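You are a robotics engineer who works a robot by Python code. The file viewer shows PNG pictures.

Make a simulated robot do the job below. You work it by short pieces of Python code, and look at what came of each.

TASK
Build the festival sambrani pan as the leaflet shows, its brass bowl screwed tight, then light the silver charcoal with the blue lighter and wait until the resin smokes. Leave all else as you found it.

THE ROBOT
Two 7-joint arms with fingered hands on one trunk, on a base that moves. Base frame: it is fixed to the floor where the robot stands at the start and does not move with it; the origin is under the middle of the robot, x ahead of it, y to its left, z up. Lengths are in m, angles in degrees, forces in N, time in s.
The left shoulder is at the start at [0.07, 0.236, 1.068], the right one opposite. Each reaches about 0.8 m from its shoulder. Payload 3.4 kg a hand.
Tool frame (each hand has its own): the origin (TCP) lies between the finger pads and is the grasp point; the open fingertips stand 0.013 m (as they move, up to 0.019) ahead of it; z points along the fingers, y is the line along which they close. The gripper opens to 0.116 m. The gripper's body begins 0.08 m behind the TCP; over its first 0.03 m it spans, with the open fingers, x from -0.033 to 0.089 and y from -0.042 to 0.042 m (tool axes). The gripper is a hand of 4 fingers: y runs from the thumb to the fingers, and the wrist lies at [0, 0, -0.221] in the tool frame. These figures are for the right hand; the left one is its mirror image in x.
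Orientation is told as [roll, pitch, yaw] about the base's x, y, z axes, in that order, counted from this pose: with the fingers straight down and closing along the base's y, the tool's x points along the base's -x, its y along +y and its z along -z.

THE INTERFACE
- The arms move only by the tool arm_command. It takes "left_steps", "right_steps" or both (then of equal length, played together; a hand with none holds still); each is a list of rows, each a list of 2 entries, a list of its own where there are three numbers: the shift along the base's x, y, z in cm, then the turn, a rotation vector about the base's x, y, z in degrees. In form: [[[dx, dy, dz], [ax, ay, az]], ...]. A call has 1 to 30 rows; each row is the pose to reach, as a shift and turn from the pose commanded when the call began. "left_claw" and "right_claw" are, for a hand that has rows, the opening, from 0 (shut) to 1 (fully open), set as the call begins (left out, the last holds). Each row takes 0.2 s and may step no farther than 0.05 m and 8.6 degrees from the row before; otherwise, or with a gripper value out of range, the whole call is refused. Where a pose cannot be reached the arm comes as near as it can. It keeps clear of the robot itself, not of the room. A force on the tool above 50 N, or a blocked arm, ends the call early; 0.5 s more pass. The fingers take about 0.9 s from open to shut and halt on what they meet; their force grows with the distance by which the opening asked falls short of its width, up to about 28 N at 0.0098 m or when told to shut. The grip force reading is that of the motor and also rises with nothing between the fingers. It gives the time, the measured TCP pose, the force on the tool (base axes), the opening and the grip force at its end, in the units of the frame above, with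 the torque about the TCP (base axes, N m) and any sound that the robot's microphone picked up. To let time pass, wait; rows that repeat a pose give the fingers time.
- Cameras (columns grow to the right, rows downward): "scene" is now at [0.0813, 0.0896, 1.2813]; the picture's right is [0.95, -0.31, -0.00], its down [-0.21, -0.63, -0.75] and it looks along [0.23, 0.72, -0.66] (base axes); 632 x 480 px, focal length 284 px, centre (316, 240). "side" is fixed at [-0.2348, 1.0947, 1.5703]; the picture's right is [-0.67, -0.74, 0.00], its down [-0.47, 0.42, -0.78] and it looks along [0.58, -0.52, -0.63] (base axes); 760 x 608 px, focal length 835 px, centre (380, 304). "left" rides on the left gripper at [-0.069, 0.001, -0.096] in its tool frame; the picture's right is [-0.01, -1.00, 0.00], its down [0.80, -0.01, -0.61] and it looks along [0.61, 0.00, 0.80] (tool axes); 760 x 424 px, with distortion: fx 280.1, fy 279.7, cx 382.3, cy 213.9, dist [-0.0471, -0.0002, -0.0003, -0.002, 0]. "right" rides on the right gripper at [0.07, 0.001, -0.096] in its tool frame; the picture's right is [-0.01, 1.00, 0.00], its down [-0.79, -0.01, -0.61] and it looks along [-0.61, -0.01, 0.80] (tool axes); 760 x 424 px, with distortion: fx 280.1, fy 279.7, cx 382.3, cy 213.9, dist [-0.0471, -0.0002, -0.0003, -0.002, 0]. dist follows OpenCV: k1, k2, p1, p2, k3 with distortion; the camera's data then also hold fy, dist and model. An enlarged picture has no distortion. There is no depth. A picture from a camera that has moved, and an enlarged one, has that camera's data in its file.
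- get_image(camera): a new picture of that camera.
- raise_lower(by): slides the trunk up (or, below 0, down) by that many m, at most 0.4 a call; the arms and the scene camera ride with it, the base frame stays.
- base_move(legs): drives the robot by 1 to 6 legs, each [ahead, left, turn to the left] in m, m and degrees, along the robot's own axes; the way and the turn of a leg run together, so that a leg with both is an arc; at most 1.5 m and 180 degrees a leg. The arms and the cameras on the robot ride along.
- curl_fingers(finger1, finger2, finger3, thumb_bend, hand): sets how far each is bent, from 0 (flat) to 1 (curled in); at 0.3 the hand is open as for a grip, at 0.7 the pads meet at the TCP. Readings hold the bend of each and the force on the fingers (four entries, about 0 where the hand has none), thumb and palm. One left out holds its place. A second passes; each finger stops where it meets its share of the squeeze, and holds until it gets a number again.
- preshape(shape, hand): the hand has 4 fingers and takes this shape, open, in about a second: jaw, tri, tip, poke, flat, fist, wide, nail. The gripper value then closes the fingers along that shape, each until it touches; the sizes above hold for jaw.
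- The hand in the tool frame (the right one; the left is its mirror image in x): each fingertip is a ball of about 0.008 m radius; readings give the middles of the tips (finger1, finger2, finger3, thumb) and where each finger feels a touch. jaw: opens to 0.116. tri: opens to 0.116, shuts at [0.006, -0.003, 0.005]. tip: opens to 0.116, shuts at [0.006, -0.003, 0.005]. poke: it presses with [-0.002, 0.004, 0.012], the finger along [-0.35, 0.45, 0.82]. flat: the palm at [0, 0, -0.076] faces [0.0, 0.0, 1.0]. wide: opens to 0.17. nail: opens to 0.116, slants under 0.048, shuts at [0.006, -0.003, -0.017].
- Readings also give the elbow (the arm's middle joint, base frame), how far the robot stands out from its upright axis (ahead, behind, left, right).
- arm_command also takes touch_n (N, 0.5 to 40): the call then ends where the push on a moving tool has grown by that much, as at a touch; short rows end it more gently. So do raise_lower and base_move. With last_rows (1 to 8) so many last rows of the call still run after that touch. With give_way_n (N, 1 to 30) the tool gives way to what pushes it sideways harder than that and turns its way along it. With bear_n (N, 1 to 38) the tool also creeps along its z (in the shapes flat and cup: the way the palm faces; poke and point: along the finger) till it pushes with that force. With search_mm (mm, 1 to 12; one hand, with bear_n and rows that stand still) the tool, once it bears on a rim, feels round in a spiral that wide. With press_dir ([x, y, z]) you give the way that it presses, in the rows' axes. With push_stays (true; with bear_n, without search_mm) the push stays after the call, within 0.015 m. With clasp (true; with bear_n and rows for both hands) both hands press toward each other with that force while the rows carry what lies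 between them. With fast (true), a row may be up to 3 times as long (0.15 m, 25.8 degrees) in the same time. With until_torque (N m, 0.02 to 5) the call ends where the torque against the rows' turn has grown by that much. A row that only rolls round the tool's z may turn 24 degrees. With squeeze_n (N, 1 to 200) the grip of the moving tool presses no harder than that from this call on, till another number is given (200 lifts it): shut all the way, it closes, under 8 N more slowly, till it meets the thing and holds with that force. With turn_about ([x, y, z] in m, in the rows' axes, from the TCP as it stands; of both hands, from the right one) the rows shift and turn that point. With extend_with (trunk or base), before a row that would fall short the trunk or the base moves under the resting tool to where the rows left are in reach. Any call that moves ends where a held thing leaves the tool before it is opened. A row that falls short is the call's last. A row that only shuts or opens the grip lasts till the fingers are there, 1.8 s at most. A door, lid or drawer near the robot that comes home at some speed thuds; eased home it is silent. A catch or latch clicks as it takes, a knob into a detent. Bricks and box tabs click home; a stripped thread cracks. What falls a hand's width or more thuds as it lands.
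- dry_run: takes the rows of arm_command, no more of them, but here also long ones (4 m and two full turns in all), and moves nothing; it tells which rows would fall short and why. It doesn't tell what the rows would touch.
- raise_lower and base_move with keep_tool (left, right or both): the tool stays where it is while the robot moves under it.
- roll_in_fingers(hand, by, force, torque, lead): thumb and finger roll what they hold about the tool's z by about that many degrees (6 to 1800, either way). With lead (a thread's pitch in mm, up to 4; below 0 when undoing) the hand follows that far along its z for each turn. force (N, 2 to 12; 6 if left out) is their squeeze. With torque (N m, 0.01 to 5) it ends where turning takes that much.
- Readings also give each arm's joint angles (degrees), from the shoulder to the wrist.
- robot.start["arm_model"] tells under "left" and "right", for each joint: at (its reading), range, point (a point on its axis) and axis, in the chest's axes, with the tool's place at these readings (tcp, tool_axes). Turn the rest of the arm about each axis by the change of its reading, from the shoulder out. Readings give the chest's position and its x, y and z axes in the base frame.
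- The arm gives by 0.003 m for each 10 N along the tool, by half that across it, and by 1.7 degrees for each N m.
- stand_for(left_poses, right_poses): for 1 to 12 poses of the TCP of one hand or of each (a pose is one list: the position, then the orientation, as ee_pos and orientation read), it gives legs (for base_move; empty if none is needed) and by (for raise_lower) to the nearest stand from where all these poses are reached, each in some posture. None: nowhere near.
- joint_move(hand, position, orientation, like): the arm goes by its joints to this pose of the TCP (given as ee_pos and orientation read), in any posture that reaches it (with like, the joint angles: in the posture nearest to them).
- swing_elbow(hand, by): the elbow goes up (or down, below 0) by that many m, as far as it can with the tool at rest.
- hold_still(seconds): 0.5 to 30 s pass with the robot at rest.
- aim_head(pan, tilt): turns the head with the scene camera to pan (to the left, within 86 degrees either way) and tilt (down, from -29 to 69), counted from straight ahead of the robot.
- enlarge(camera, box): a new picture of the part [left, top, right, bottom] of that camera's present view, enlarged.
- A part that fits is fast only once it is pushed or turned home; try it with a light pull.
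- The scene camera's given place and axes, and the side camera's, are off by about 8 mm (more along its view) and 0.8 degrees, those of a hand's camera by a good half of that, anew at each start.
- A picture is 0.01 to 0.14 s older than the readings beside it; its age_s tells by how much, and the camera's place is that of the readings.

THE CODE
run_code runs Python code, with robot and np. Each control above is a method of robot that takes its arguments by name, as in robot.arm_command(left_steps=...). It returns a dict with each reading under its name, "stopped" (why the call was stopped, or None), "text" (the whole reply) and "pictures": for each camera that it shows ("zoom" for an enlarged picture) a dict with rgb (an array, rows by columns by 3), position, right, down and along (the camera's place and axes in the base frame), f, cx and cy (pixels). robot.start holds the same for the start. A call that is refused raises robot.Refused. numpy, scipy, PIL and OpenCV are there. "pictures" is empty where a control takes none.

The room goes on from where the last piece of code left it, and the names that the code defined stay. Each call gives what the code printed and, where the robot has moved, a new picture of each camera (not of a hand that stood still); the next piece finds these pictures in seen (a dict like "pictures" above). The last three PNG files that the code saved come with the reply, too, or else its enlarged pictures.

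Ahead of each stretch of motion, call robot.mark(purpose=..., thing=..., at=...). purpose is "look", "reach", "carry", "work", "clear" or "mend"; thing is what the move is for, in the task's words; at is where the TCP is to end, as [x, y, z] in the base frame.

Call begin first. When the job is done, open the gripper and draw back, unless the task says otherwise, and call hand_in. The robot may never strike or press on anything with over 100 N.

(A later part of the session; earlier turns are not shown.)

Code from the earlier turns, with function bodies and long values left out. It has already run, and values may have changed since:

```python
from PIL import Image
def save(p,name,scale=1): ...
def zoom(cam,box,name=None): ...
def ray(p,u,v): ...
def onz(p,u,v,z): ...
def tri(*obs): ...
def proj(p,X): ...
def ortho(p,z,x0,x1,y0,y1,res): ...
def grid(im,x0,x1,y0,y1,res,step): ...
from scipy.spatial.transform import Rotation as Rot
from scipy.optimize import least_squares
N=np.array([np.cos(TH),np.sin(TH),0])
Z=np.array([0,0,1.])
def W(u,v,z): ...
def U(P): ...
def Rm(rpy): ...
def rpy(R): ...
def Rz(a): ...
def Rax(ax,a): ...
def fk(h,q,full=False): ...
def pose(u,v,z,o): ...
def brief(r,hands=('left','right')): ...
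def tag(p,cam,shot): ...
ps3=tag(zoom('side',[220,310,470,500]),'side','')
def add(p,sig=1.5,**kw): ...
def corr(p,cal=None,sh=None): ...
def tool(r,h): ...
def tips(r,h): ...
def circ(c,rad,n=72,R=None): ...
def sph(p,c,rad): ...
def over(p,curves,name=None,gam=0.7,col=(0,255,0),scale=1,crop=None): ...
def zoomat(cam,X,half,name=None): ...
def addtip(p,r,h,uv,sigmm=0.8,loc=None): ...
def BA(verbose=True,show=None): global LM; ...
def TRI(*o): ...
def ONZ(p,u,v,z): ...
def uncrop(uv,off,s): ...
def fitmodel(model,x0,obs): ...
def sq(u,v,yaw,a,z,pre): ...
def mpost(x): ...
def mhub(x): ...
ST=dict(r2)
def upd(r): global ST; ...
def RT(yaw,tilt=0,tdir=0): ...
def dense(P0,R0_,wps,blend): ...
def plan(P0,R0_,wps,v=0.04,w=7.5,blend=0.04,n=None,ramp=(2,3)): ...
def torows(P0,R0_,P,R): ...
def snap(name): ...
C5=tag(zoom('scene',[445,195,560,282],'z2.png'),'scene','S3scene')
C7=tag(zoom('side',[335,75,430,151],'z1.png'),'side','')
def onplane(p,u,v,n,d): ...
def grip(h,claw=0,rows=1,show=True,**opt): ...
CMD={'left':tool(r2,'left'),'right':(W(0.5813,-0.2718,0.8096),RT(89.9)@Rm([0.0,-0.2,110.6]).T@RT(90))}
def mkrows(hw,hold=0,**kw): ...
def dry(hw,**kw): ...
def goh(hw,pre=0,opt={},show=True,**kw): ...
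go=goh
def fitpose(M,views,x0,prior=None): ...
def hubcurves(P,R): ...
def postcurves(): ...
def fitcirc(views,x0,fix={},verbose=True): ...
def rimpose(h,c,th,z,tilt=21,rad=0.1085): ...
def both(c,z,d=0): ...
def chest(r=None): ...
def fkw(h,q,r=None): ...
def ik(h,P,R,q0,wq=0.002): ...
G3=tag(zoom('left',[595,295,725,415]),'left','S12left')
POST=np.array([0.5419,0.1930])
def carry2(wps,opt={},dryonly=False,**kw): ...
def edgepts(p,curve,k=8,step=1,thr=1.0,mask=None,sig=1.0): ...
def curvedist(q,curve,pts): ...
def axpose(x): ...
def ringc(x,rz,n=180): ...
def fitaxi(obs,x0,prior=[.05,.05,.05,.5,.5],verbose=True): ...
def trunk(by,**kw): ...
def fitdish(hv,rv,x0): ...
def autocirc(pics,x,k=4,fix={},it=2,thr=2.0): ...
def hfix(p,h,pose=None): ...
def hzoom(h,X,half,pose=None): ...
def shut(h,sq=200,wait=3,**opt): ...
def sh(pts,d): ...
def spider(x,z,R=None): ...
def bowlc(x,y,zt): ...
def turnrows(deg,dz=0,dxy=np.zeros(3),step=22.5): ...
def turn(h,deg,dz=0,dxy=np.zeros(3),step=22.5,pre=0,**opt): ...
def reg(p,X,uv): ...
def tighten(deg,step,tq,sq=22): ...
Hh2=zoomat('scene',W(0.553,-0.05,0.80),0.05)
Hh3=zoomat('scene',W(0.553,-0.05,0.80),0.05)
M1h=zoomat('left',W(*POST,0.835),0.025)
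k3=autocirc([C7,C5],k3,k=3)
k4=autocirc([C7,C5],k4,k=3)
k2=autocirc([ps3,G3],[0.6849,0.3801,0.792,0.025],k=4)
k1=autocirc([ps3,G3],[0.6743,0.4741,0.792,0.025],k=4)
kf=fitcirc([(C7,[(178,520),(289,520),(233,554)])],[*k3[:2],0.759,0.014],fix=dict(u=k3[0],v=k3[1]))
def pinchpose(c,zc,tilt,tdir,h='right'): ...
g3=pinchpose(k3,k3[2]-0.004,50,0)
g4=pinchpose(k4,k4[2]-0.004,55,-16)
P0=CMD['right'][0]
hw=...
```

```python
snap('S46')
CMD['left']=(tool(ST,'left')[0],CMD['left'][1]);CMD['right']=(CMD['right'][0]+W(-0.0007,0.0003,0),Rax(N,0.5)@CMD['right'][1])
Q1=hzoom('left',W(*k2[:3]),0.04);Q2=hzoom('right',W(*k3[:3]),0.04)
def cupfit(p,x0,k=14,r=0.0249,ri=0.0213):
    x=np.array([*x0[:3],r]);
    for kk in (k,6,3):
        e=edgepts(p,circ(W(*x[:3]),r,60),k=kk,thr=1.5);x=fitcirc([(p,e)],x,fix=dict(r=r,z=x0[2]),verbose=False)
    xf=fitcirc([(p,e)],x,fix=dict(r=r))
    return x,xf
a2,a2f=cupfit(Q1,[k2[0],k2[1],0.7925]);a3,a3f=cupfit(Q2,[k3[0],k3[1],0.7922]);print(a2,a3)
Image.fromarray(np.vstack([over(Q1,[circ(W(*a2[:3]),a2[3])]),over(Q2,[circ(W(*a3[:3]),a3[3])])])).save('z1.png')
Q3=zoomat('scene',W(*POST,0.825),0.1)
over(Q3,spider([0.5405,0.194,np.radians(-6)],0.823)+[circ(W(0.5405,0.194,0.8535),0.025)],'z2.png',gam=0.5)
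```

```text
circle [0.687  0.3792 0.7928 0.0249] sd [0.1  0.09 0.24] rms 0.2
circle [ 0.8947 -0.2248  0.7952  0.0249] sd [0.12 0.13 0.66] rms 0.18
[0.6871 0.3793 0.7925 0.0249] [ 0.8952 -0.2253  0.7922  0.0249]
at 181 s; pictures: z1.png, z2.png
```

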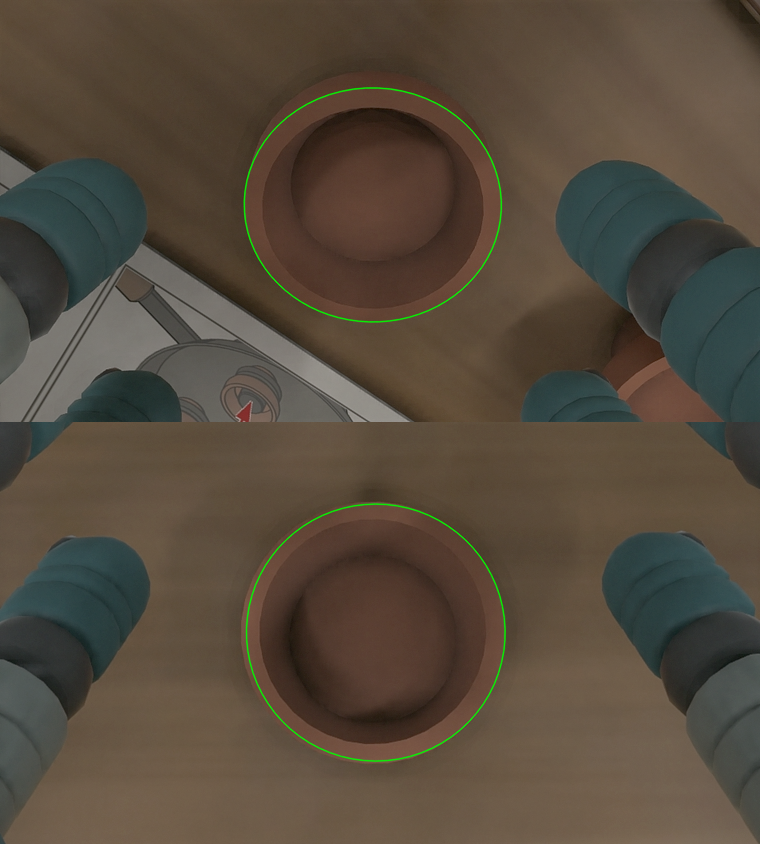

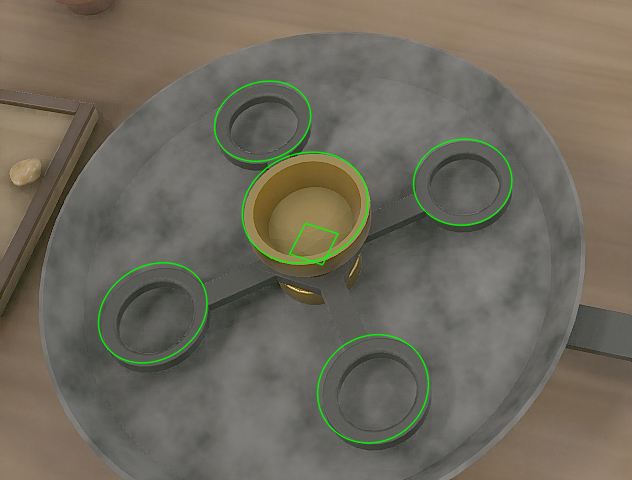

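```python
g3=pinchpose([0.8948,-0.2249],0.7902,50,0)
r=go({'left':[(W(a2[0],a2[1],0.7932),None)],'right':[g3]},v=0.014)
z3=[[[0,0,0],[0,0,0]]]*5
r=upd(robot.arm_command(left_steps=z3,right_steps=z3,left_claw=0,right_claw=0,squeeze_n=10));brief(r)
for h in CMD: print(h,r[h+'_fingertips'],r.get(h+'_touch'))
```

```text
t 183.2 stopped: None base [0.1301, 0.0803, 20.7] chest z 1.1287
  left U [0.6866 0.3803 0.7942] rpy [0.1, 0.1, -117.9] F [0.7, -0.5, -0.1] Tq [-0.01, -0.01, 0.01] w 0.0574 gf 0.1 ff [0.1, 0.1, 0.0, 0.1, 0.0, 0.0] q [67.9, 53.0, -77.2, 76.2, 78.3, -81.8, -26.0]
  right U [ 0.9035 -0.2243  0.8059] rpy [-0.1, 50.3, -159.8] F [-0.4, -0.1, 0.2] Tq [-0.02, -0.01, 0.01] w 0.0677 gf 0.0 ff [0.0, 0.0, 0.0, 0.1, 0.1, 0.0] q [60.2, 28.2, -67.6, 53.1, 35.0, -35.6, 129.6]
  >> ["left joints allow a turn about the tool's z of: [140.0, -200.0]", "right joints allow a turn about the tool's z of: [110.0, -350.0]"]
   off mm [-0.5  1.   1. ] deg [-0.  -0.1  0. ] tips [[-0.0188, 0.0354, 0.0043], [0.0191, 0.0374, 0.0052], [0.0187, -0.0353, 0.0048], [-0.02, -0.0369, 0.0051]] touch None
   off mm [-0.1  0.6 -1.7] deg [ 0.1 -0.3 -0.2] tips [[0.019, 0.0421, 0.004], [-0.0186, 0.0421, 0.0045], [-0.0189, -0.0418, 0.0052], [0.0193, -0.0417, 0.0043]] touch None
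t 189.2 stopped: None base [0.1301, 0.0803, 20.7] chest z 1.1287
  left U [0.6867 0.3802 0.7942] rpy [0.1, 0.1, -117.9] F [-0.2, 0.2, -0.1] Tq [0.02, -0.02, 0.01] w 0.0306 gf 7.3 ff [5.8, 5.9, 5.4, 0.0, 6.1, 0.0] q [67.9, 53.0, -77.2, 76.2, 78.3, -81.8, -26.0]
  right U [ 0.9033 -0.2245  0.8057] rpy [-0.1, 50.3, -159.8] F [0.2, -0.2, -0.1] Tq [0.01, 0.02, 0.0] w 0.0125 gf 10.0 ff [0.0, 8.4, 8.3, 0.0, 0.0, 0.1] q [60.2, 28.3, -67.6, 53.2, 34.9, -35.6, 129.7]
  >> ["left joints allow a turn about the tool's z of: [140.0, -200.0]", "right joints allow a turn about the tool's z of: [110.0, -350.0]"]
left [[-0.0191, 0.0223, 0.004], [0.0197, 0.0226, 0.0046], [0.0184, -0.0232, 0.0057], [-0.019, -0.0237, 0.0042]] [[-0.0151, 0.019, 0.0044], [0.0156, 0.0183, 0.0047], [0.0149, -0.018, 0.0047], [-0.0154, -0.0182, 0.0046]]
right [[0.0195, 0.0063, 0.004], [-0.0188, 0.0316, 0.0035], [-0.0187, -0.0293, 0.0055], [0.0187, -0.0043, 0.0037]] [None, [-0.0199, 0.0246, 0.0027], [-0.0206, -0.024, 0.0034], None]
at 189 s; pictures: scene, right, left, side
```

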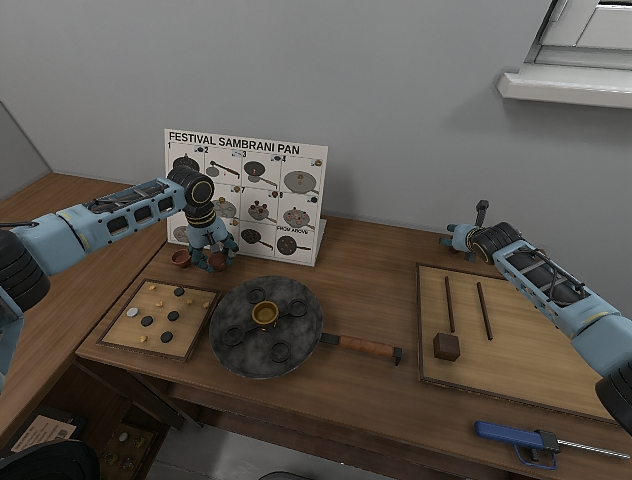

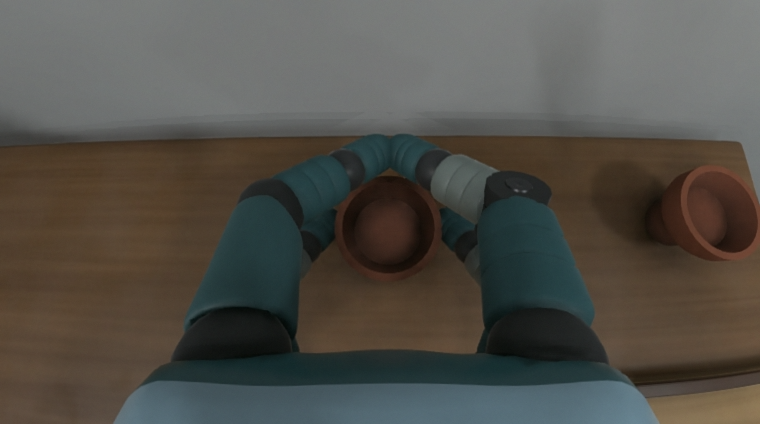

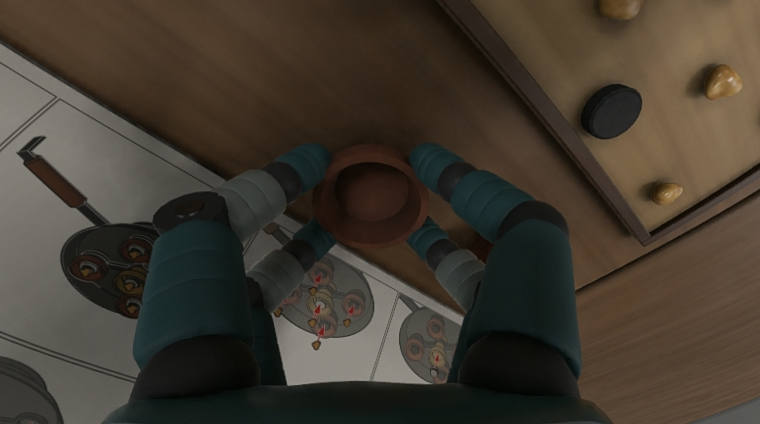

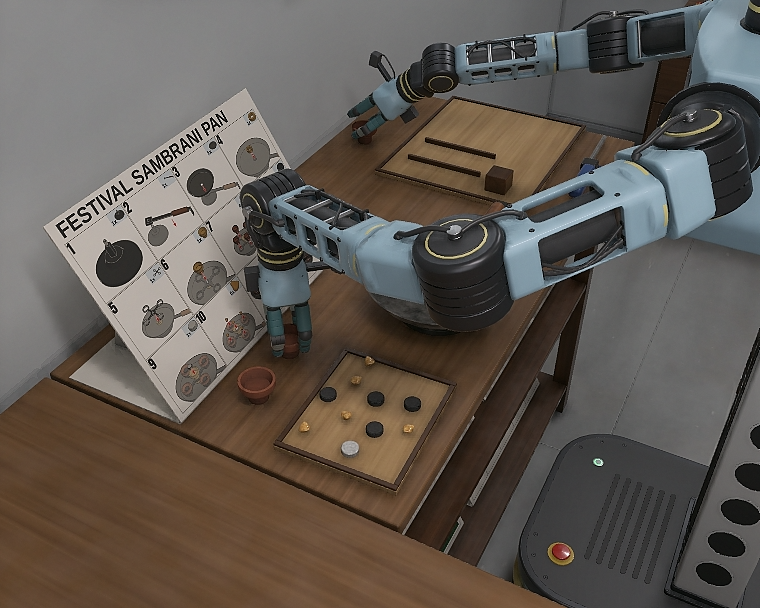

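```python
snap('S47')
PC=np.array([0.5400,0.1938]);SY=-6.0
RING={k:PC+0.068*np.array([np.cos(np.radians(a+SY)),np.sin(np.radians(a+SY))]) for k,a in dict(fl=45,nl=135,nr=225,fr=315).items()}
Pl=CMD['left'][0];Pr=CMD['right'][0]
hw={'left':[(Pl+W(-0.01,-0.005,0.085),None),(W(*RING['fl'],0.88),RT(-141)),(W(*RING['fl'],0.864),RT(-141))],'right':[(Pr+W(-0.01,0,0.06),None),pinchpose([0.72,-0.06],0.875,50,60)]}
dry(hw);dry({'right':hw['right']+[pinchpose(RING['fr'],0.875,50,110),pinchpose(RING['fr'],0.836,50,110)]},n=30)
robot.mark(purpose='carry',thing='clay cups',at=W(*RING['fl'],0.842).tolist())
r=go(hw,blend=0.03,v=0.03,ramp=(3,4))
```

```text
12 rows: ['every row is in reach'] []
30 rows: ['every row is in reach'] []
t 195.9 stopped: None base [0.1301, 0.0803, 20.7] chest z 1.1285
  left U [0.5923 0.2367 0.8647] rpy [-0.1, 0.1, -120.5] F [0.0, 0.1, -0.6] Tq [0.0, 0.0, -0.02] w 0.0312 gf 9.9 ff [9.0, 8.8, 8.5, 0.1, 8.8, 0.0] q [72.3, 54.0, -76.7, 111.4, 79.8, -92.7, 4.9]
  right U [ 0.7237 -0.0528  0.89  ] rpy [-0.1, 50.1, -99.8] F [-0.4, 0.8, -1.4] Tq [-0.01, 0.02, -0.01] w 0.0125 gf 10.1 ff [0.0, 8.2, 8.0, 0.1, 0.0, 0.0] q [61.6, 48.8, -69.9, 96.7, 88.8, -42.3, 67.3]
  >> ["left joints allow a turn about the tool's z of: [170.0, -170.0]", "right joints allow a turn about the tool's z of: [100.0, -240.0]"]
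   off mm [-0.5  0.1  0.7] deg [ 0.1 -0.   0.1] tips [[-0.0191, 0.0223, 0.004], [0.0197, 0.0226, 0.0046], [0.0189, -0.0226, 0.0044], [-0.019, -0.0237, 0.0042]] touch [[-0.015, 0.0188, 0.005], [0.0164, 0.0185, 0.0037], [0.0146, -0.0179, 0.0035], [-0.0161, -0.0181, 0.0036]]
   off mm [-0.7 -0.4 -2.4] deg [ 0.1  0.  -0.2] tips [[0.0195, 0.0063, 0.004], [-0.0189, 0.0299, 0.0046], [-0.0187, -0.0293, 0.0055], [0.0187, -0.0043, 0.0037]] touch [None, [-0.0202, 0.0254, 0.0026], [-0.0206, -0.0241, 0.0035], None]
at 196 s; pictures: scene, right, left, side
```

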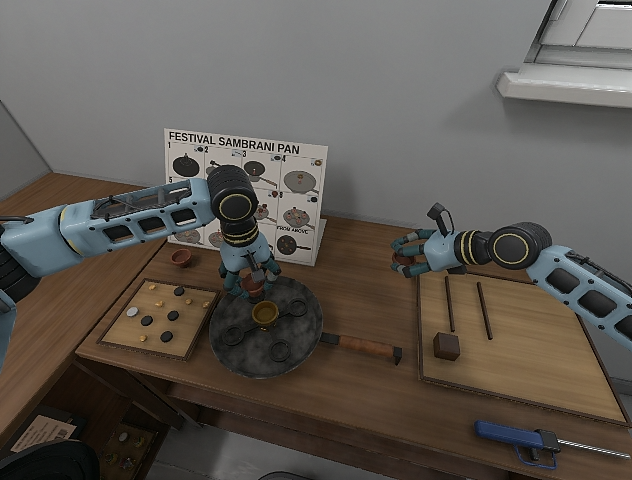

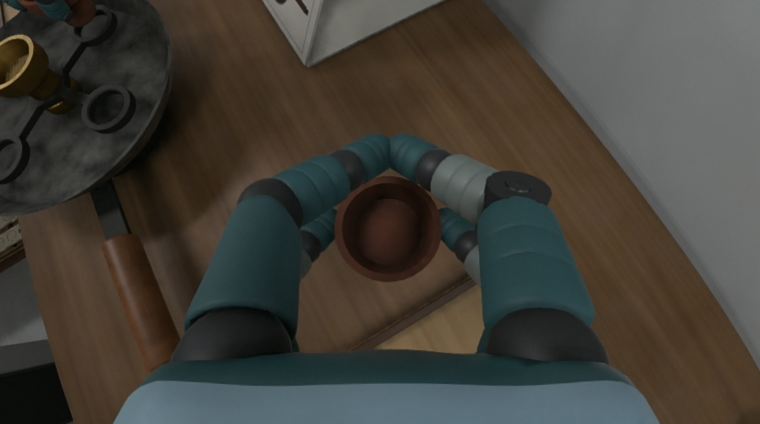

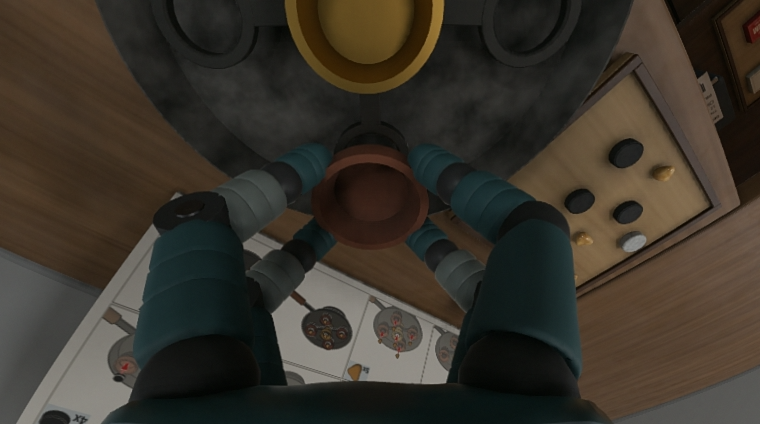

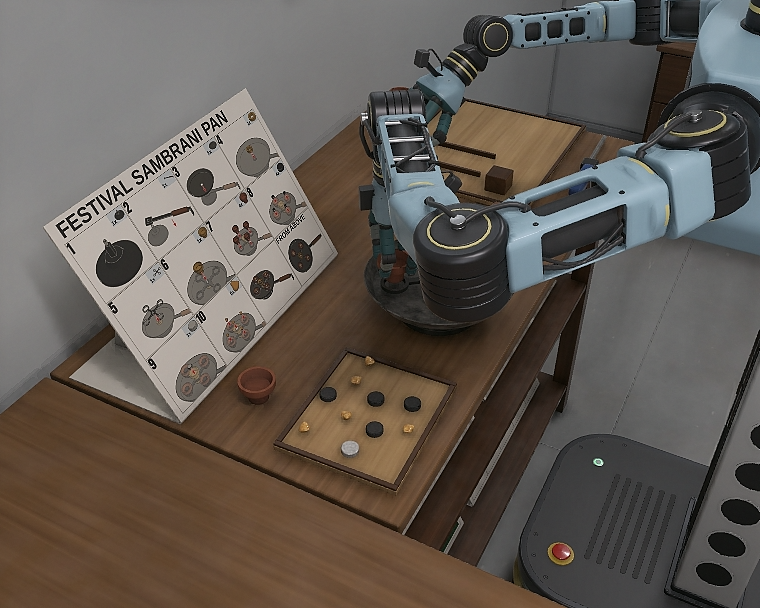

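```python
snap('S48')
def cupc(c,zt): return [circ(W(c[0],c[1],zt),0.0249),circ(W(c[0],c[1],zt-0.0338),0.0138)]
def ringcv(c): return [circ(W(c[0],c[1],0.823),0.0213),circ(W(c[0],c[1],0.823),0.0153)]
c=RING['fl'];X=W(*c,0.84)
R1_=hzoom('left',X,0.04);R2_=zoomat('side',X,0.04);R3_=zoomat('scene',X,0.045)
cc=cupc(c,0.8633)+ringcv(c)
over(R1_,cc,'z1.png',gam=0.5);over(R2_,cc,'z2.png',gam=0.5);over(R3_,cc,'z3.png',gam=0.5)
```

```text
at 199 s; pictures: z1.png, z2.png, z3.png
```

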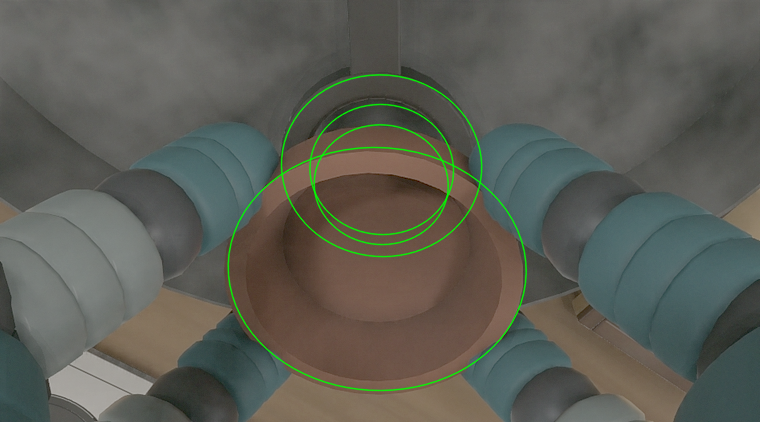

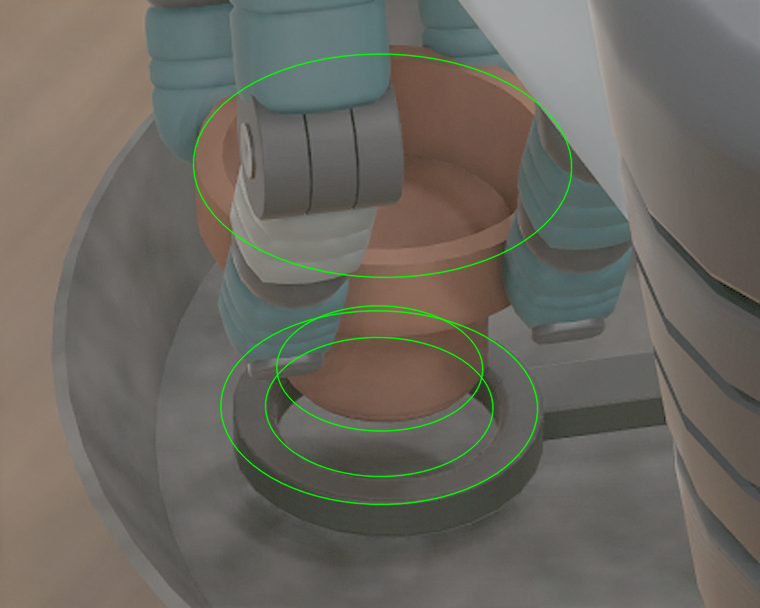

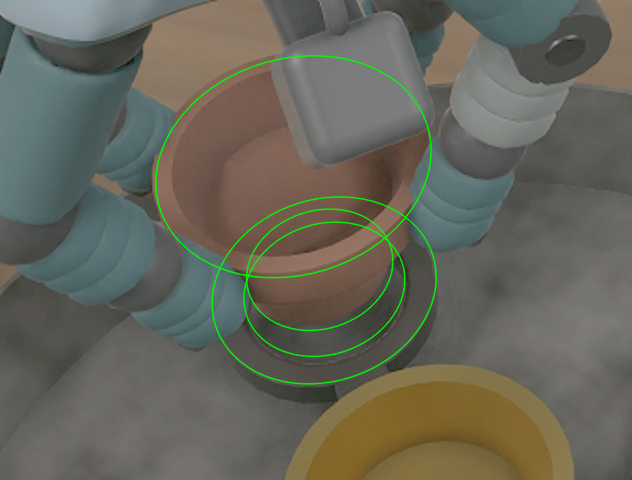

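```python
def setdown(h,d,depth,first=0.005,tn=3.5,v=0.005):
    P0,R0_=CMD[h];r=go({h:[(P0+d-first*Z,None),(P0+d-depth*Z,None)]},v=v,blend=0.002,opt=dict(touch_n=tn))
    if r['stopped']: CMD[h]=(np.array([*(P0+d)[:2],r[h+'_ee_pos'][2]]),R0_)
    print('sank',round((P0[2]-r[h+'_ee_pos'][2])*1e3,1));return r
r=setdown('left',W(-0.0007,-0.0005,0),0.028)
```

```text
t 203.3 stopped: stopped in row 8 (left hand): the force on the tool changed by as much as was asked; the commanded pose now lies on the row's line, as far along as the tool got base [0.1301, 0.0803, 20.7] chest z 1.1284
  left U [0.5915 0.2376 0.8422] rpy [-0.1, 0.1, -120.5] F [0.0, 0.4, -0.4] Tq [-0.02, 0.01, 0.0] w 0.0313 gf 10.5 ff [10.1, 10.1, 9.5, 0.0, 10.0, 0.0] q [69.8, 53.9, -77.9, 110.8, 77.2, -90.1, 4.6]
  >> ["left joints allow a turn about the tool's z of: [170.0, -170.0]", "stopped in row 8 (left hand): the force on the tool changed by as much as was asked; the commanded pose now lies on the row's line, as far along as the tool got"]
   off mm [-0.6  1.5  6.2] deg [ 0.1 -0.   0.1] tips [[-0.0192, 0.0231, 0.0039], [0.0197, 0.0226, 0.0046], [0.0189, -0.0226, 0.0044], [-0.019, -0.0237, 0.0042]] touch [[-0.0155, 0.019, 0.0036], [0.016, 0.0178, 0.0039], [0.0153, -0.0181, 0.0041], [-0.016, -0.0179, 0.0038]]
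sank 21.8
at 204 s; pictures: scene, left, side
```

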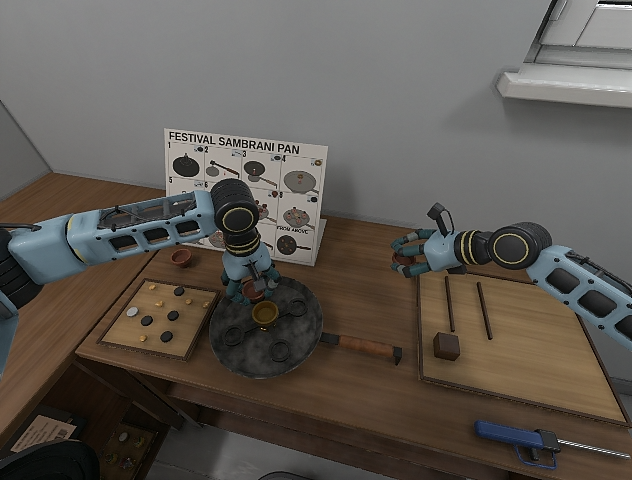

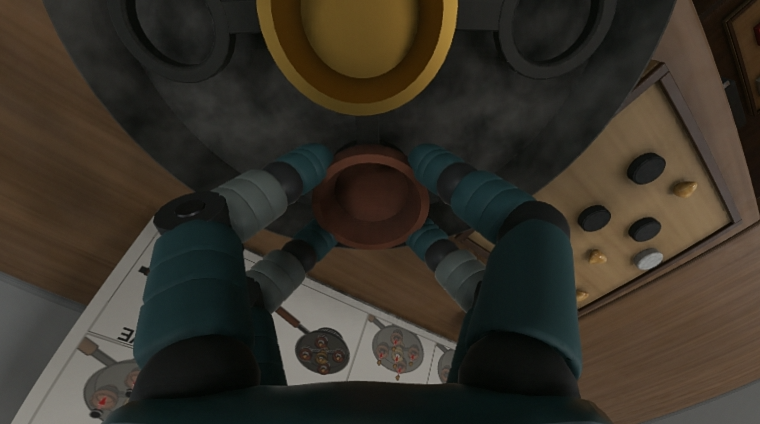

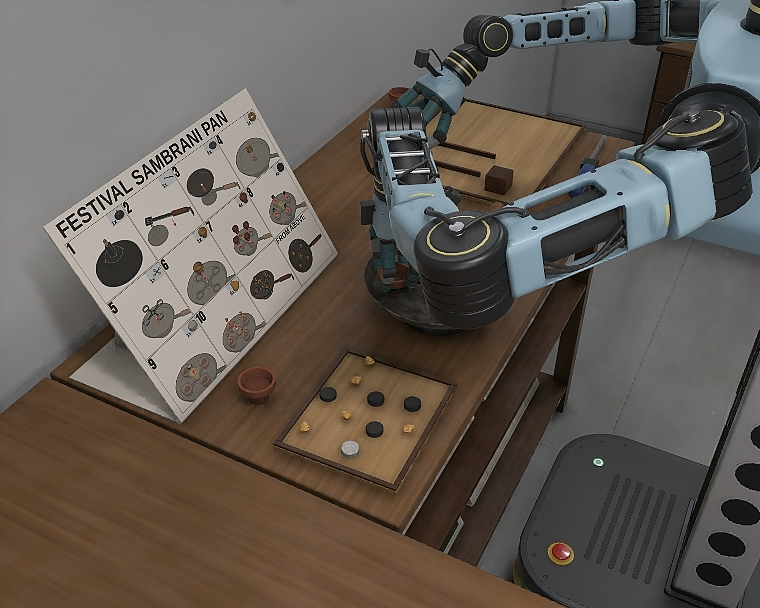

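```python
snap('S49')
Pl=CMD['left'][0]
hw={'left':[(Pl+0.045*Z,None),(W(0.66,0.44,0.875),RT(-110)),(W(*k1[:2],0.84),RT(-100))],'right':[pinchpose([0.65,0.03],0.878,50,85),pinchpose(RING['fr'],0.878,50,110),pinchpose(RING['fr'],0.861,50,110)]}
dry(hw)
robot.mark(purpose='carry',thing='clay cups',at=pinchpose(RING['fr'],0.838,50,110)[0].tolist())
r=go(hw,pre=1,opt=dict(left_claw=0.48),blend=0.025,v=0.028,ramp=(2,4))
```

```text
10 rows: ['every row is in reach'] []
t 211.5 stopped: None base [0.1301, 0.0803, 20.7] chest z 1.13
  left U [0.6745 0.4763 0.8399] rpy [-0.4, 0.1, -79.5] F [0.1, 0.7, 0.6] Tq [0.01, 0.01, 0.0] w 0.0554 gf 0.1 ff [0.0, 0.0, 0.1, 0.0, 0.0, 0.0] q [69.9, 60.9, -72.4, 71.0, 80.8, -87.0, -1.4]
  right U [0.5817 0.149  0.8769] rpy [0.2, 49.9, -49.8] F [-0.6, 0.9, -0.9] Tq [0.0, -0.02, 0.02] w 0.0125 gf 10.3 ff [0.0, 8.0, 7.9, 0.0, 0.0, 0.0] q [62.5, 18.0, -73.2, 83.2, 103.4, -62.6, 32.0]
  >> ["left joints allow a turn about the tool's z of: [170.0, -170.0]", "right joints allow a turn about the tool's z of: [170.0, -200.0]"]
   off mm [-0.8  1.9 -0.1] deg [0.2 0.4 0.1] tips [[-0.0191, 0.0362, 0.0053], [0.0193, 0.0363, 0.0045], [0.0181, -0.0359, 0.0044], [-0.019, -0.0356, 0.0038]] touch None
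   off mm [ 1.9 -0.2 -1.5] deg [-0.1 -0.2 -0.4] tips [[0.0195, 0.0063, 0.004], [-0.0189, 0.0299, 0.0046], [-0.0187, -0.0293, 0.0055], [0.0187, -0.0043, 0.0037]] touch [None, [-0.0202, 0.025, 0.0031], [-0.0198, -0.0242, 0.0028], None]
at 212 s; pictures: scene, right, left, side
```

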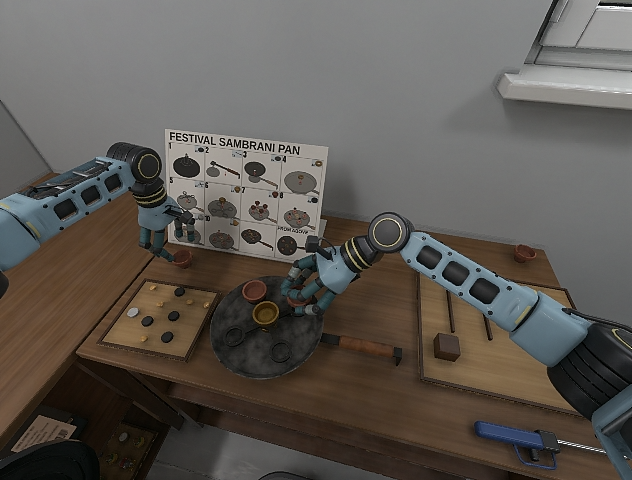

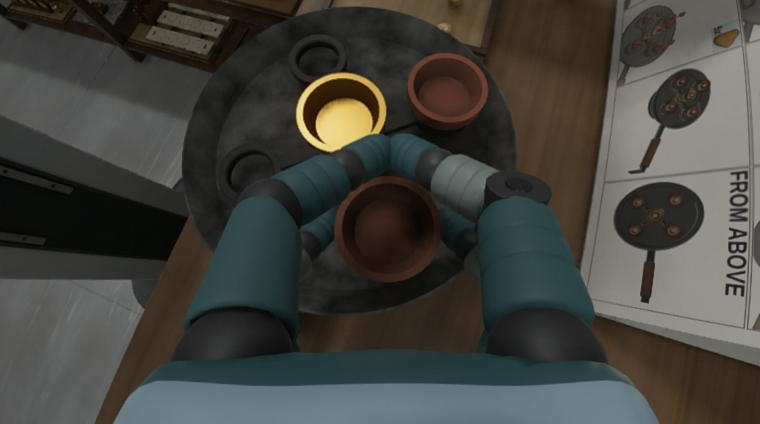

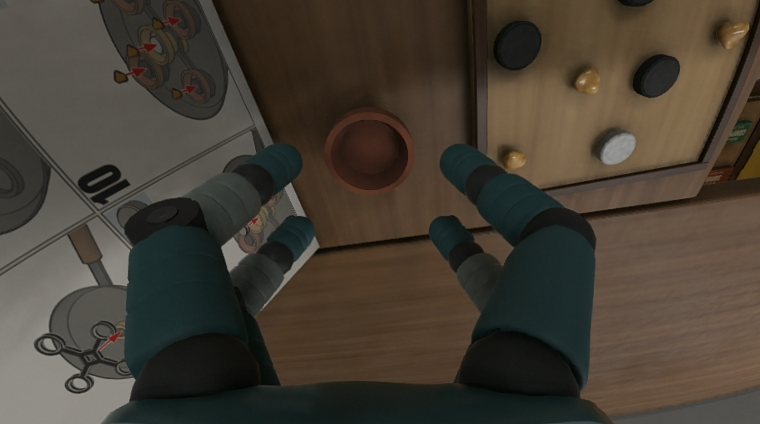

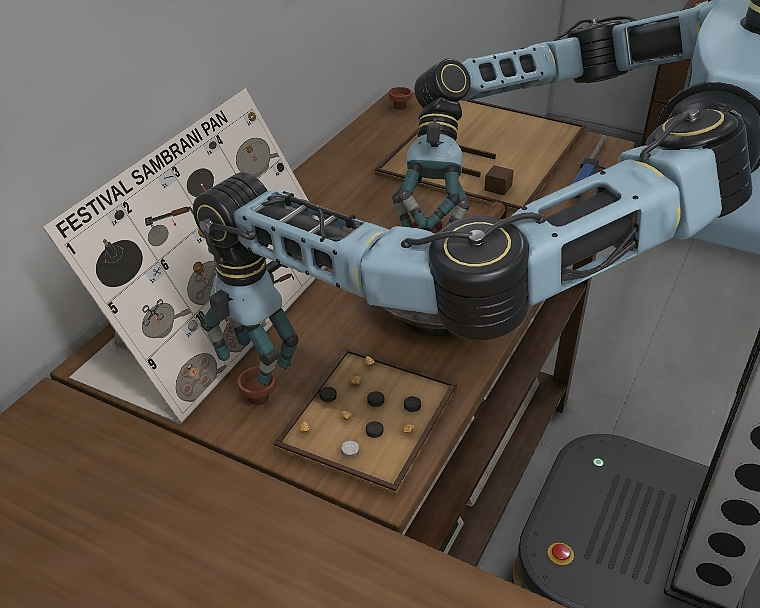

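```python
snap('S50')
c=RING['fr'];X=W(*c,0.84)
R1_=hzoom('right',X,0.045);R3_=zoomat('scene',X,0.05)
cc=cupc(c,0.863)+ringcv(c)
Q1=hzoom('left',W(*k1[:3]),0.04);a1,a1f=cupfit(Q1,[k1[0],k1[1],0.7925]);print(a1)
over(R1_,cc,'z1.png',gam=0.5);over(R3_,cc+cupc(RING['fl'],0.8425),'z2.png',gam=0.5);over(Q1,[circ(W(*a1[:3]),a1[3])],'z3.png')
```

```text
circle [0.6765 0.4735 0.7931 0.0249] sd [0.2  0.27 0.72] rms 0.8
[0.6764 0.4737 0.7925 0.0249]
at 215 s; pictures: z1.png, z2.png, z3.png
```

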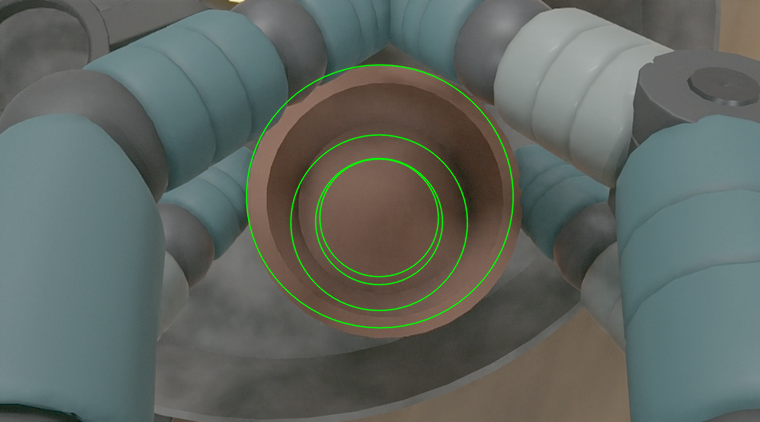

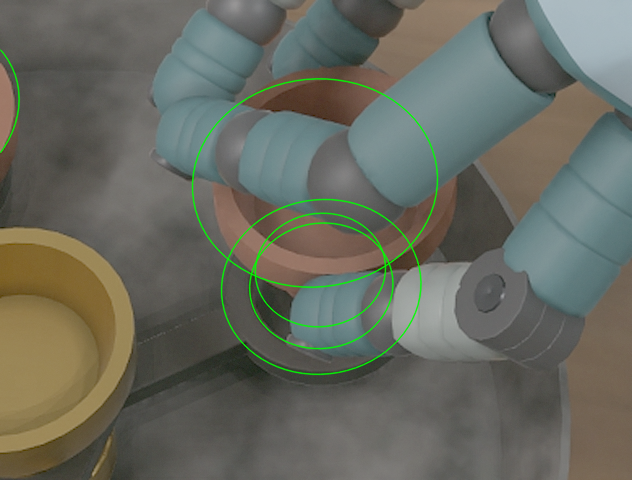

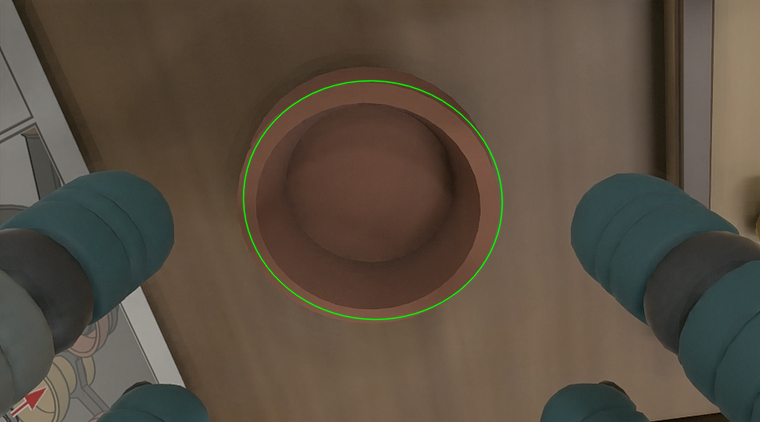

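```python
def cupfit(p,x0,ri=0.0213,ks=(12,6,3)):
    x=np.array([*x0[:3],ri])
    for kk in ks:
        e=edgepts(p,circ(W(*x[:3]),ri,60),k=kk,thr=1.5);x=fitcirc([(p,e)],x,fix=dict(r=ri,z=x0[2]),verbose=False)
    xf=fitcirc([(p,e)],x,fix=dict(r=ri))
    return x,xf
a1,a1f=cupfit(Q1,[a1[0],a1[1],0.7925]);print('cup1',a1)
print('bowl');bwp=autocirc([Q3],[*PC,0.8535,0.025],k=4,fix=dict(z=0.8535,r=0.025))
for k in RING: print(k,RING[k]);autocirc([Q3],[*RING[k],0.823,0.0213],k=2.5,fix=dict(z=0.823,r=0.021),thr=1)
def regc(p,curves,ks=(8,4,3),sig=0.002):
    q=corr(p);q['cam']='fix';q['shot']='none';p0=np.array(q['position']);d=np.zeros(3)
    for k in ks:
        E=[edgepts(q,c,k=k,thr=2.5) for c in curves]
        def f(d):
            q['position']=p0+d;return np.concatenate([curvedist(q,c,e) for c,e in zip(curves,E) if len(e)]+[d/sig])
        s=least_squares(f,d,x_scale=0.001,loss='soft_l1',f_scale=0.7);d=s.x;q['position']=p0+d
    print('camera shift',np.round(U(d)*1e3,1),'rms',round(np.sqrt(np.mean(s.fun**2)),2));return q,d
R4_=hfix(zoom('right',[200,20,560,221]),'right')
refs=[circ(W(*bwp[:3]),0.025,60),circ(W(*bwp[:3]),0.0212,60),circ(W(*RING['nl'],0.823),0.0213,40)]
q,d=regc(R4_,refs,ks=(8,4,3));over(q,refs+cupc(RING['fl'],0.8425)[:1]+ringcv(RING['nr']),'z1.png')
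q1=dict(R1_);q1['position']=R1_['position']+d
CR=(0.0249,0.0338);CI=(0.0213,0.0338)
xc=fitaxi([(q1,CR,[(247,200),(523,205),(385,338)],1.5),(q1,CI,[(267,203),(503,203),(385,83),(385,318)],1.5),(R3_,CR,[(214,192),(458,170),(345,66)],1.5)],[*c,0.83,0,0],prior=[.05,.05,.05,.01,.01]);print((xc[:2]-c)*1e3)
```

```text
circle [0.6771 0.473  0.795  0.0213] sd [0.06 0.13 0.28] rms 0.17
cup1 [0.6774 0.4739 0.7925 0.0213]
bowl
circle [0.5398 0.193  0.8535 0.025 ] sd [0.12 0.12] rms 0.18
fl [0.5928 0.2366]
circle [0.5918 0.2361 0.823  0.021 ] sd [0.15 0.15] rms 0.4
nl [0.4972 0.2466]
circle [0.4964 0.2457 0.823  0.021 ] sd [0.18 0.27] rms 0.75
nr [0.4872 0.151 ]
circle [0.4871 0.1499 0.823  0.021 ] sd [0.12 0.21] rms 0.39
fr [0.5828 0.141 ]
circle [0.5828 0.1403 0.823  0.021 ] sd [0.14 0.14] rms 0.35
camera shift [ 2.1 -1.8  1.7] rms 1.4
axis pose [0.5862 0.1379 0.8338] tilt about u,v [0.1  0.19] sd [0.39 0.39 1.19] [0.58 0.62] rms 2.09
[ 3.3875 -3.0665]
at 217 s; pictures: z1.png
```

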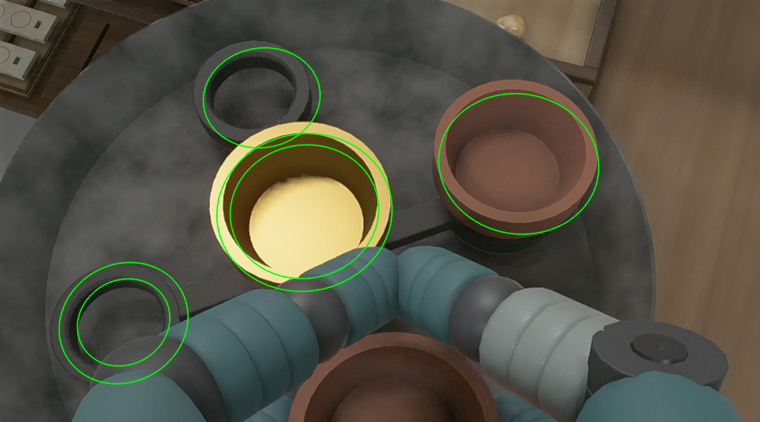

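```python
PC=np.array([0.5397,0.1930])
RING={k:PC+0.068*np.array([np.cos(np.radians(a+SY)),np.sin(np.radians(a+SY))]) for k,a in dict(fl=45,nl=135,nr=225,fr=315).items()}
def regp(p,items,sig=0.003):
    q=corr(p);q['cam']='fix';q['shot']='none';p0=np.array(q['position'])
    def f(d):
        q['position']=p0+d;return np.concatenate([curvedist(q,c,e)/1.5 for c,e in items]+[d/sig])
    s=least_squares(f,np.zeros(3),x_scale=0.001,loss='soft_l1');q['position']=p0+s.x
    print('camera shift',np.round(U(s.x)*1e3,1),np.round(s.fun[:-3]*1.5,1));return q,s.x
c=RING['fr']
q,d=regp(R4_,[(circ(W(*PC,0.8535),0.025),[(209,207),(391,203),(302,122)]),(circ(W(*RING['fl'],0.8425),0.0249),[(434,145),(597,155),(512,80),(520,222)]),(circ(W(*RING['nl'],0.823),0.021),[(194,95),(310,85),(255,41)]),(circ(W(*RING['nr'],0.823),0.021),[(51,330)])])
q1=dict(R1_);q1['position']=R1_['position']+d
xc=fitaxi([(q1,CR,[(247,200),(523,205),(385,338)],1.5),(q1,CI,[(267,203),(503,203),(385,83),(385,318)],1.5),(R3_,CR,[(214,192),(458,170),(345,66)],1.5)],[*c,0.83,0,0],prior=[.05,.05,.05,.01,.01]);print((xc[:2]-c)*1e3)
over(q,refs+cupc(RING['fl'],0.8425)[:1]+ringcv(RING['nr']),'z1.png');over(R3_,[ringc(xc,CR)]+ringcv(c),'z2.png',gam=0.5);over(q1,[ringc(xc,CR),ringc(xc,CI)],'z3.png')
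```

```text
camera shift [ 3.6 -3.  -1.5] [-0.4 -3.7  1.9 -0.2 -0.4 -2.6  3.  -2.6  3.4  2.7  1.1]
axis pose [0.5876 0.137  0.8307] tilt about u,v [-0.07  0.18] sd [0.41 0.44 1.  ] [0.58 0.61] rms 1.97
[ 5.1386 -3.1542]
at 217 s; pictures: z1.png, z2.png, z3.png
```

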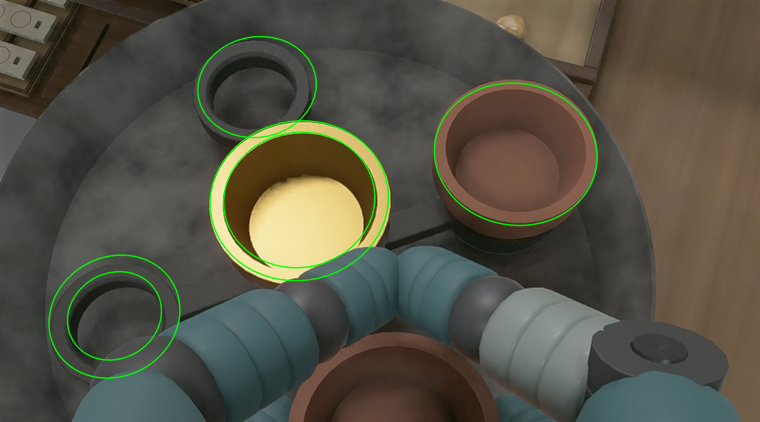

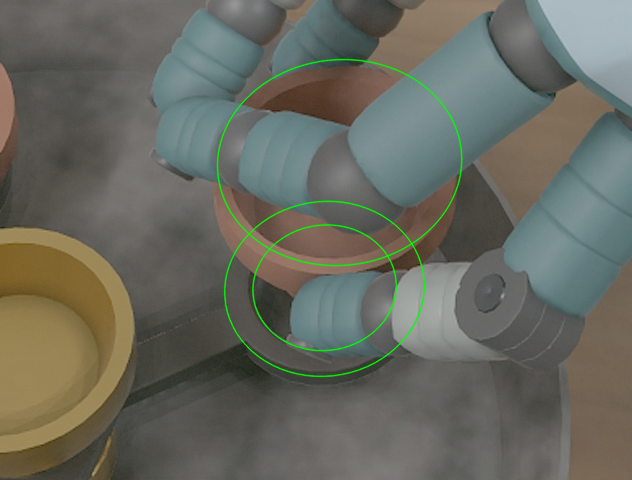

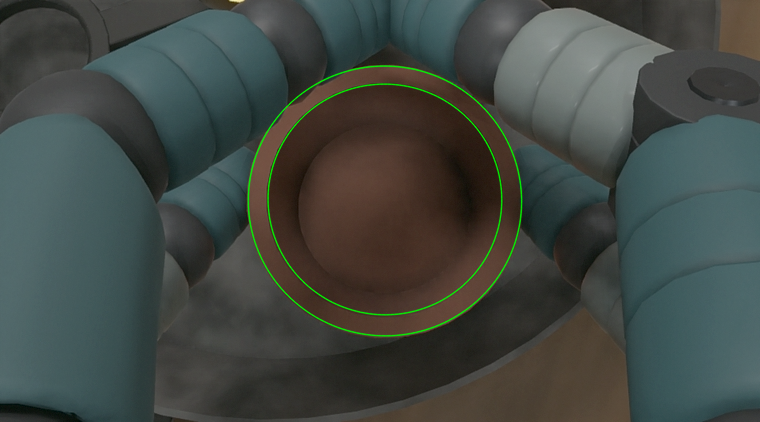

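```python
def regp(p,items,sig=0.003,sr=0.012):
    q0=corr(p);q0['cam']='fix';q0['shot']='none'
    def ap(q,x):
        q=dict(q);R=Rot.from_rotvec(x[3:]).as_matrix();q['position']=q['position']+x[:3]
        for k in ('right','down','along'): q[k]=R@q[k]
        return q
    def f(x):
        q=ap(q0,x);return np.concatenate([curvedist(q,c,e)/1.5 for c,e in items]+[x[:3]/sig,x[3:]/sr])
    s=least_squares(f,np.zeros(6),x_scale=0.001,loss='soft_l1')
    print('camera shift',np.round(U(s.x[:3])*1e3,1),np.round(np.degrees(U(s.x[3:])),2),np.round(s.fun[:-6]*1.5,1));return lambda q:ap(q,s.x)
A_=regp(R4_,[(circ(W(*PC,0.8535),0.025),[(209,207),(391,203),(302,122)]),(circ(W(*RING['fl'],0.8425),0.0249),[(434,145),(597,155),(512,80),(520,222)]),(circ(W(*RING['nl'],0.823),0.021),[(194,95),(310,85),(255,41)]),(circ(W(*RING['nr'],0.823),0.021),[(51,330)])])
q1=A_(R1_)
xc=fitaxi([(q1,CR,[(247,200),(523,205),(385,338)],1.5),(q1,CI,[(267,203),(503,203),(385,83),(385,318)],1.5),(R3_,CR,[(214,192),(458,170),(345,66)],1.5)],[*c,0.83,0,0],prior=[.05,.05,.05,.01,.01]);print((xc[:2]-c)*1e3)
for z in (0.862,0.8645,0.867): print((fitcirc([(R3_,[(214,192),(458,170),(345,66)])],[*c,z,0.0249],fix=dict(z=z,r=0.0249),verbose=False)[:2]-c)*1e3)
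p=zoomat('scene',W(*PC,0.83),0.1);over(p,spider([*PC,np.radians(SY)],0.823)+[circ(W(*PC,0.8535),0.025),cupc(RING['fl'],0.8425)[0]],'z1.png',gam=0.5)
over(A_(R4_),refs+cupc(RING['fl'],0.8425)[:1]+ringcv(RING['nr']),'z2.png')
```

```text
camera shift [ 1.4 -3.2 -2.1] [-0.05  0.11 -1.25] [-1.2 -1.9  0.1 -0.   0.3 -0.   0.7  0.7  0.6  0.4 -0.1]
axis pose [0.5858 0.1367 0.831 ] tilt about u,v [-0.04  0.05] sd [0.32 0.38 0.46] [0.57 0.56] rms 1.01
[ 3.3561 -3.4916]
[ 4.9154 -2.261 ]
[ 3.24   -2.7789]
[ 1.574  -3.2966]
at 219 s; pictures: z1.png, z2.png
```

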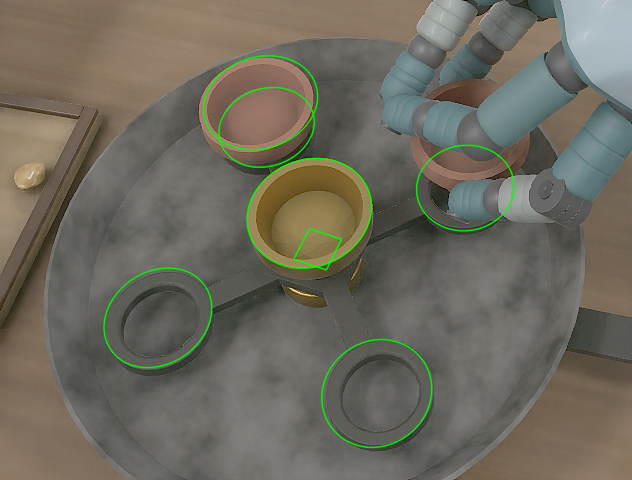

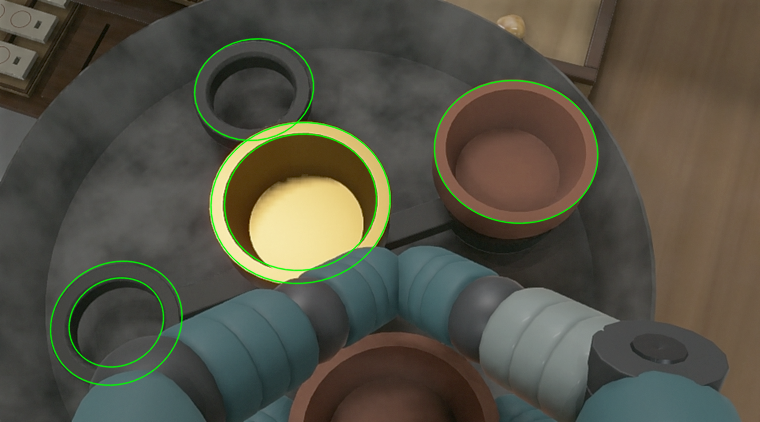

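```python
r=setdown('right',W(-0.0033,0.0032,0),0.028,first=0.004)
```

```text
t 223.2 stopped: stopped in row 9 (right hand): the force on the tool changed by as much as was asked; the commanded pose now lies on the row's line, as far along as the tool got base [0.1301, 0.0803, 20.7] chest z 1.13
  right U [0.5785 0.152  0.8544] rpy [0.1, 49.8, -49.9] F [-0.4, 0.1, 0.7] Tq [-0.02, 0.05, 0.02] w 0.0126 gf 10.2 ff [0.0, 8.5, 8.5, 0.0, 0.0, 0.0] q [60.2, 17.2, -73.9, 81.8, 102.2, -61.3, 30.1]
  >> ["right joints allow a turn about the tool's z of: [170.0, -200.0]", "stopped in row 9 (right hand): the force on the tool changed by as much as was asked; the commanded pose now lies on the row's line, as far along as the tool got"]
   off mm [ 2.  -0.4  4. ] deg [-0.2 -0.1 -0.4] tips [[0.0195, 0.0063, 0.004], [-0.0189, 0.0299, 0.0046], [-0.0187, -0.0293, 0.0055], [0.0187, -0.0043, 0.0037]] touch [None, [-0.0192, 0.0254, 0.0027], [-0.0201, -0.0238, 0.003], None]
sank 24.0
at 223 s; pictures: scene, right, side
```

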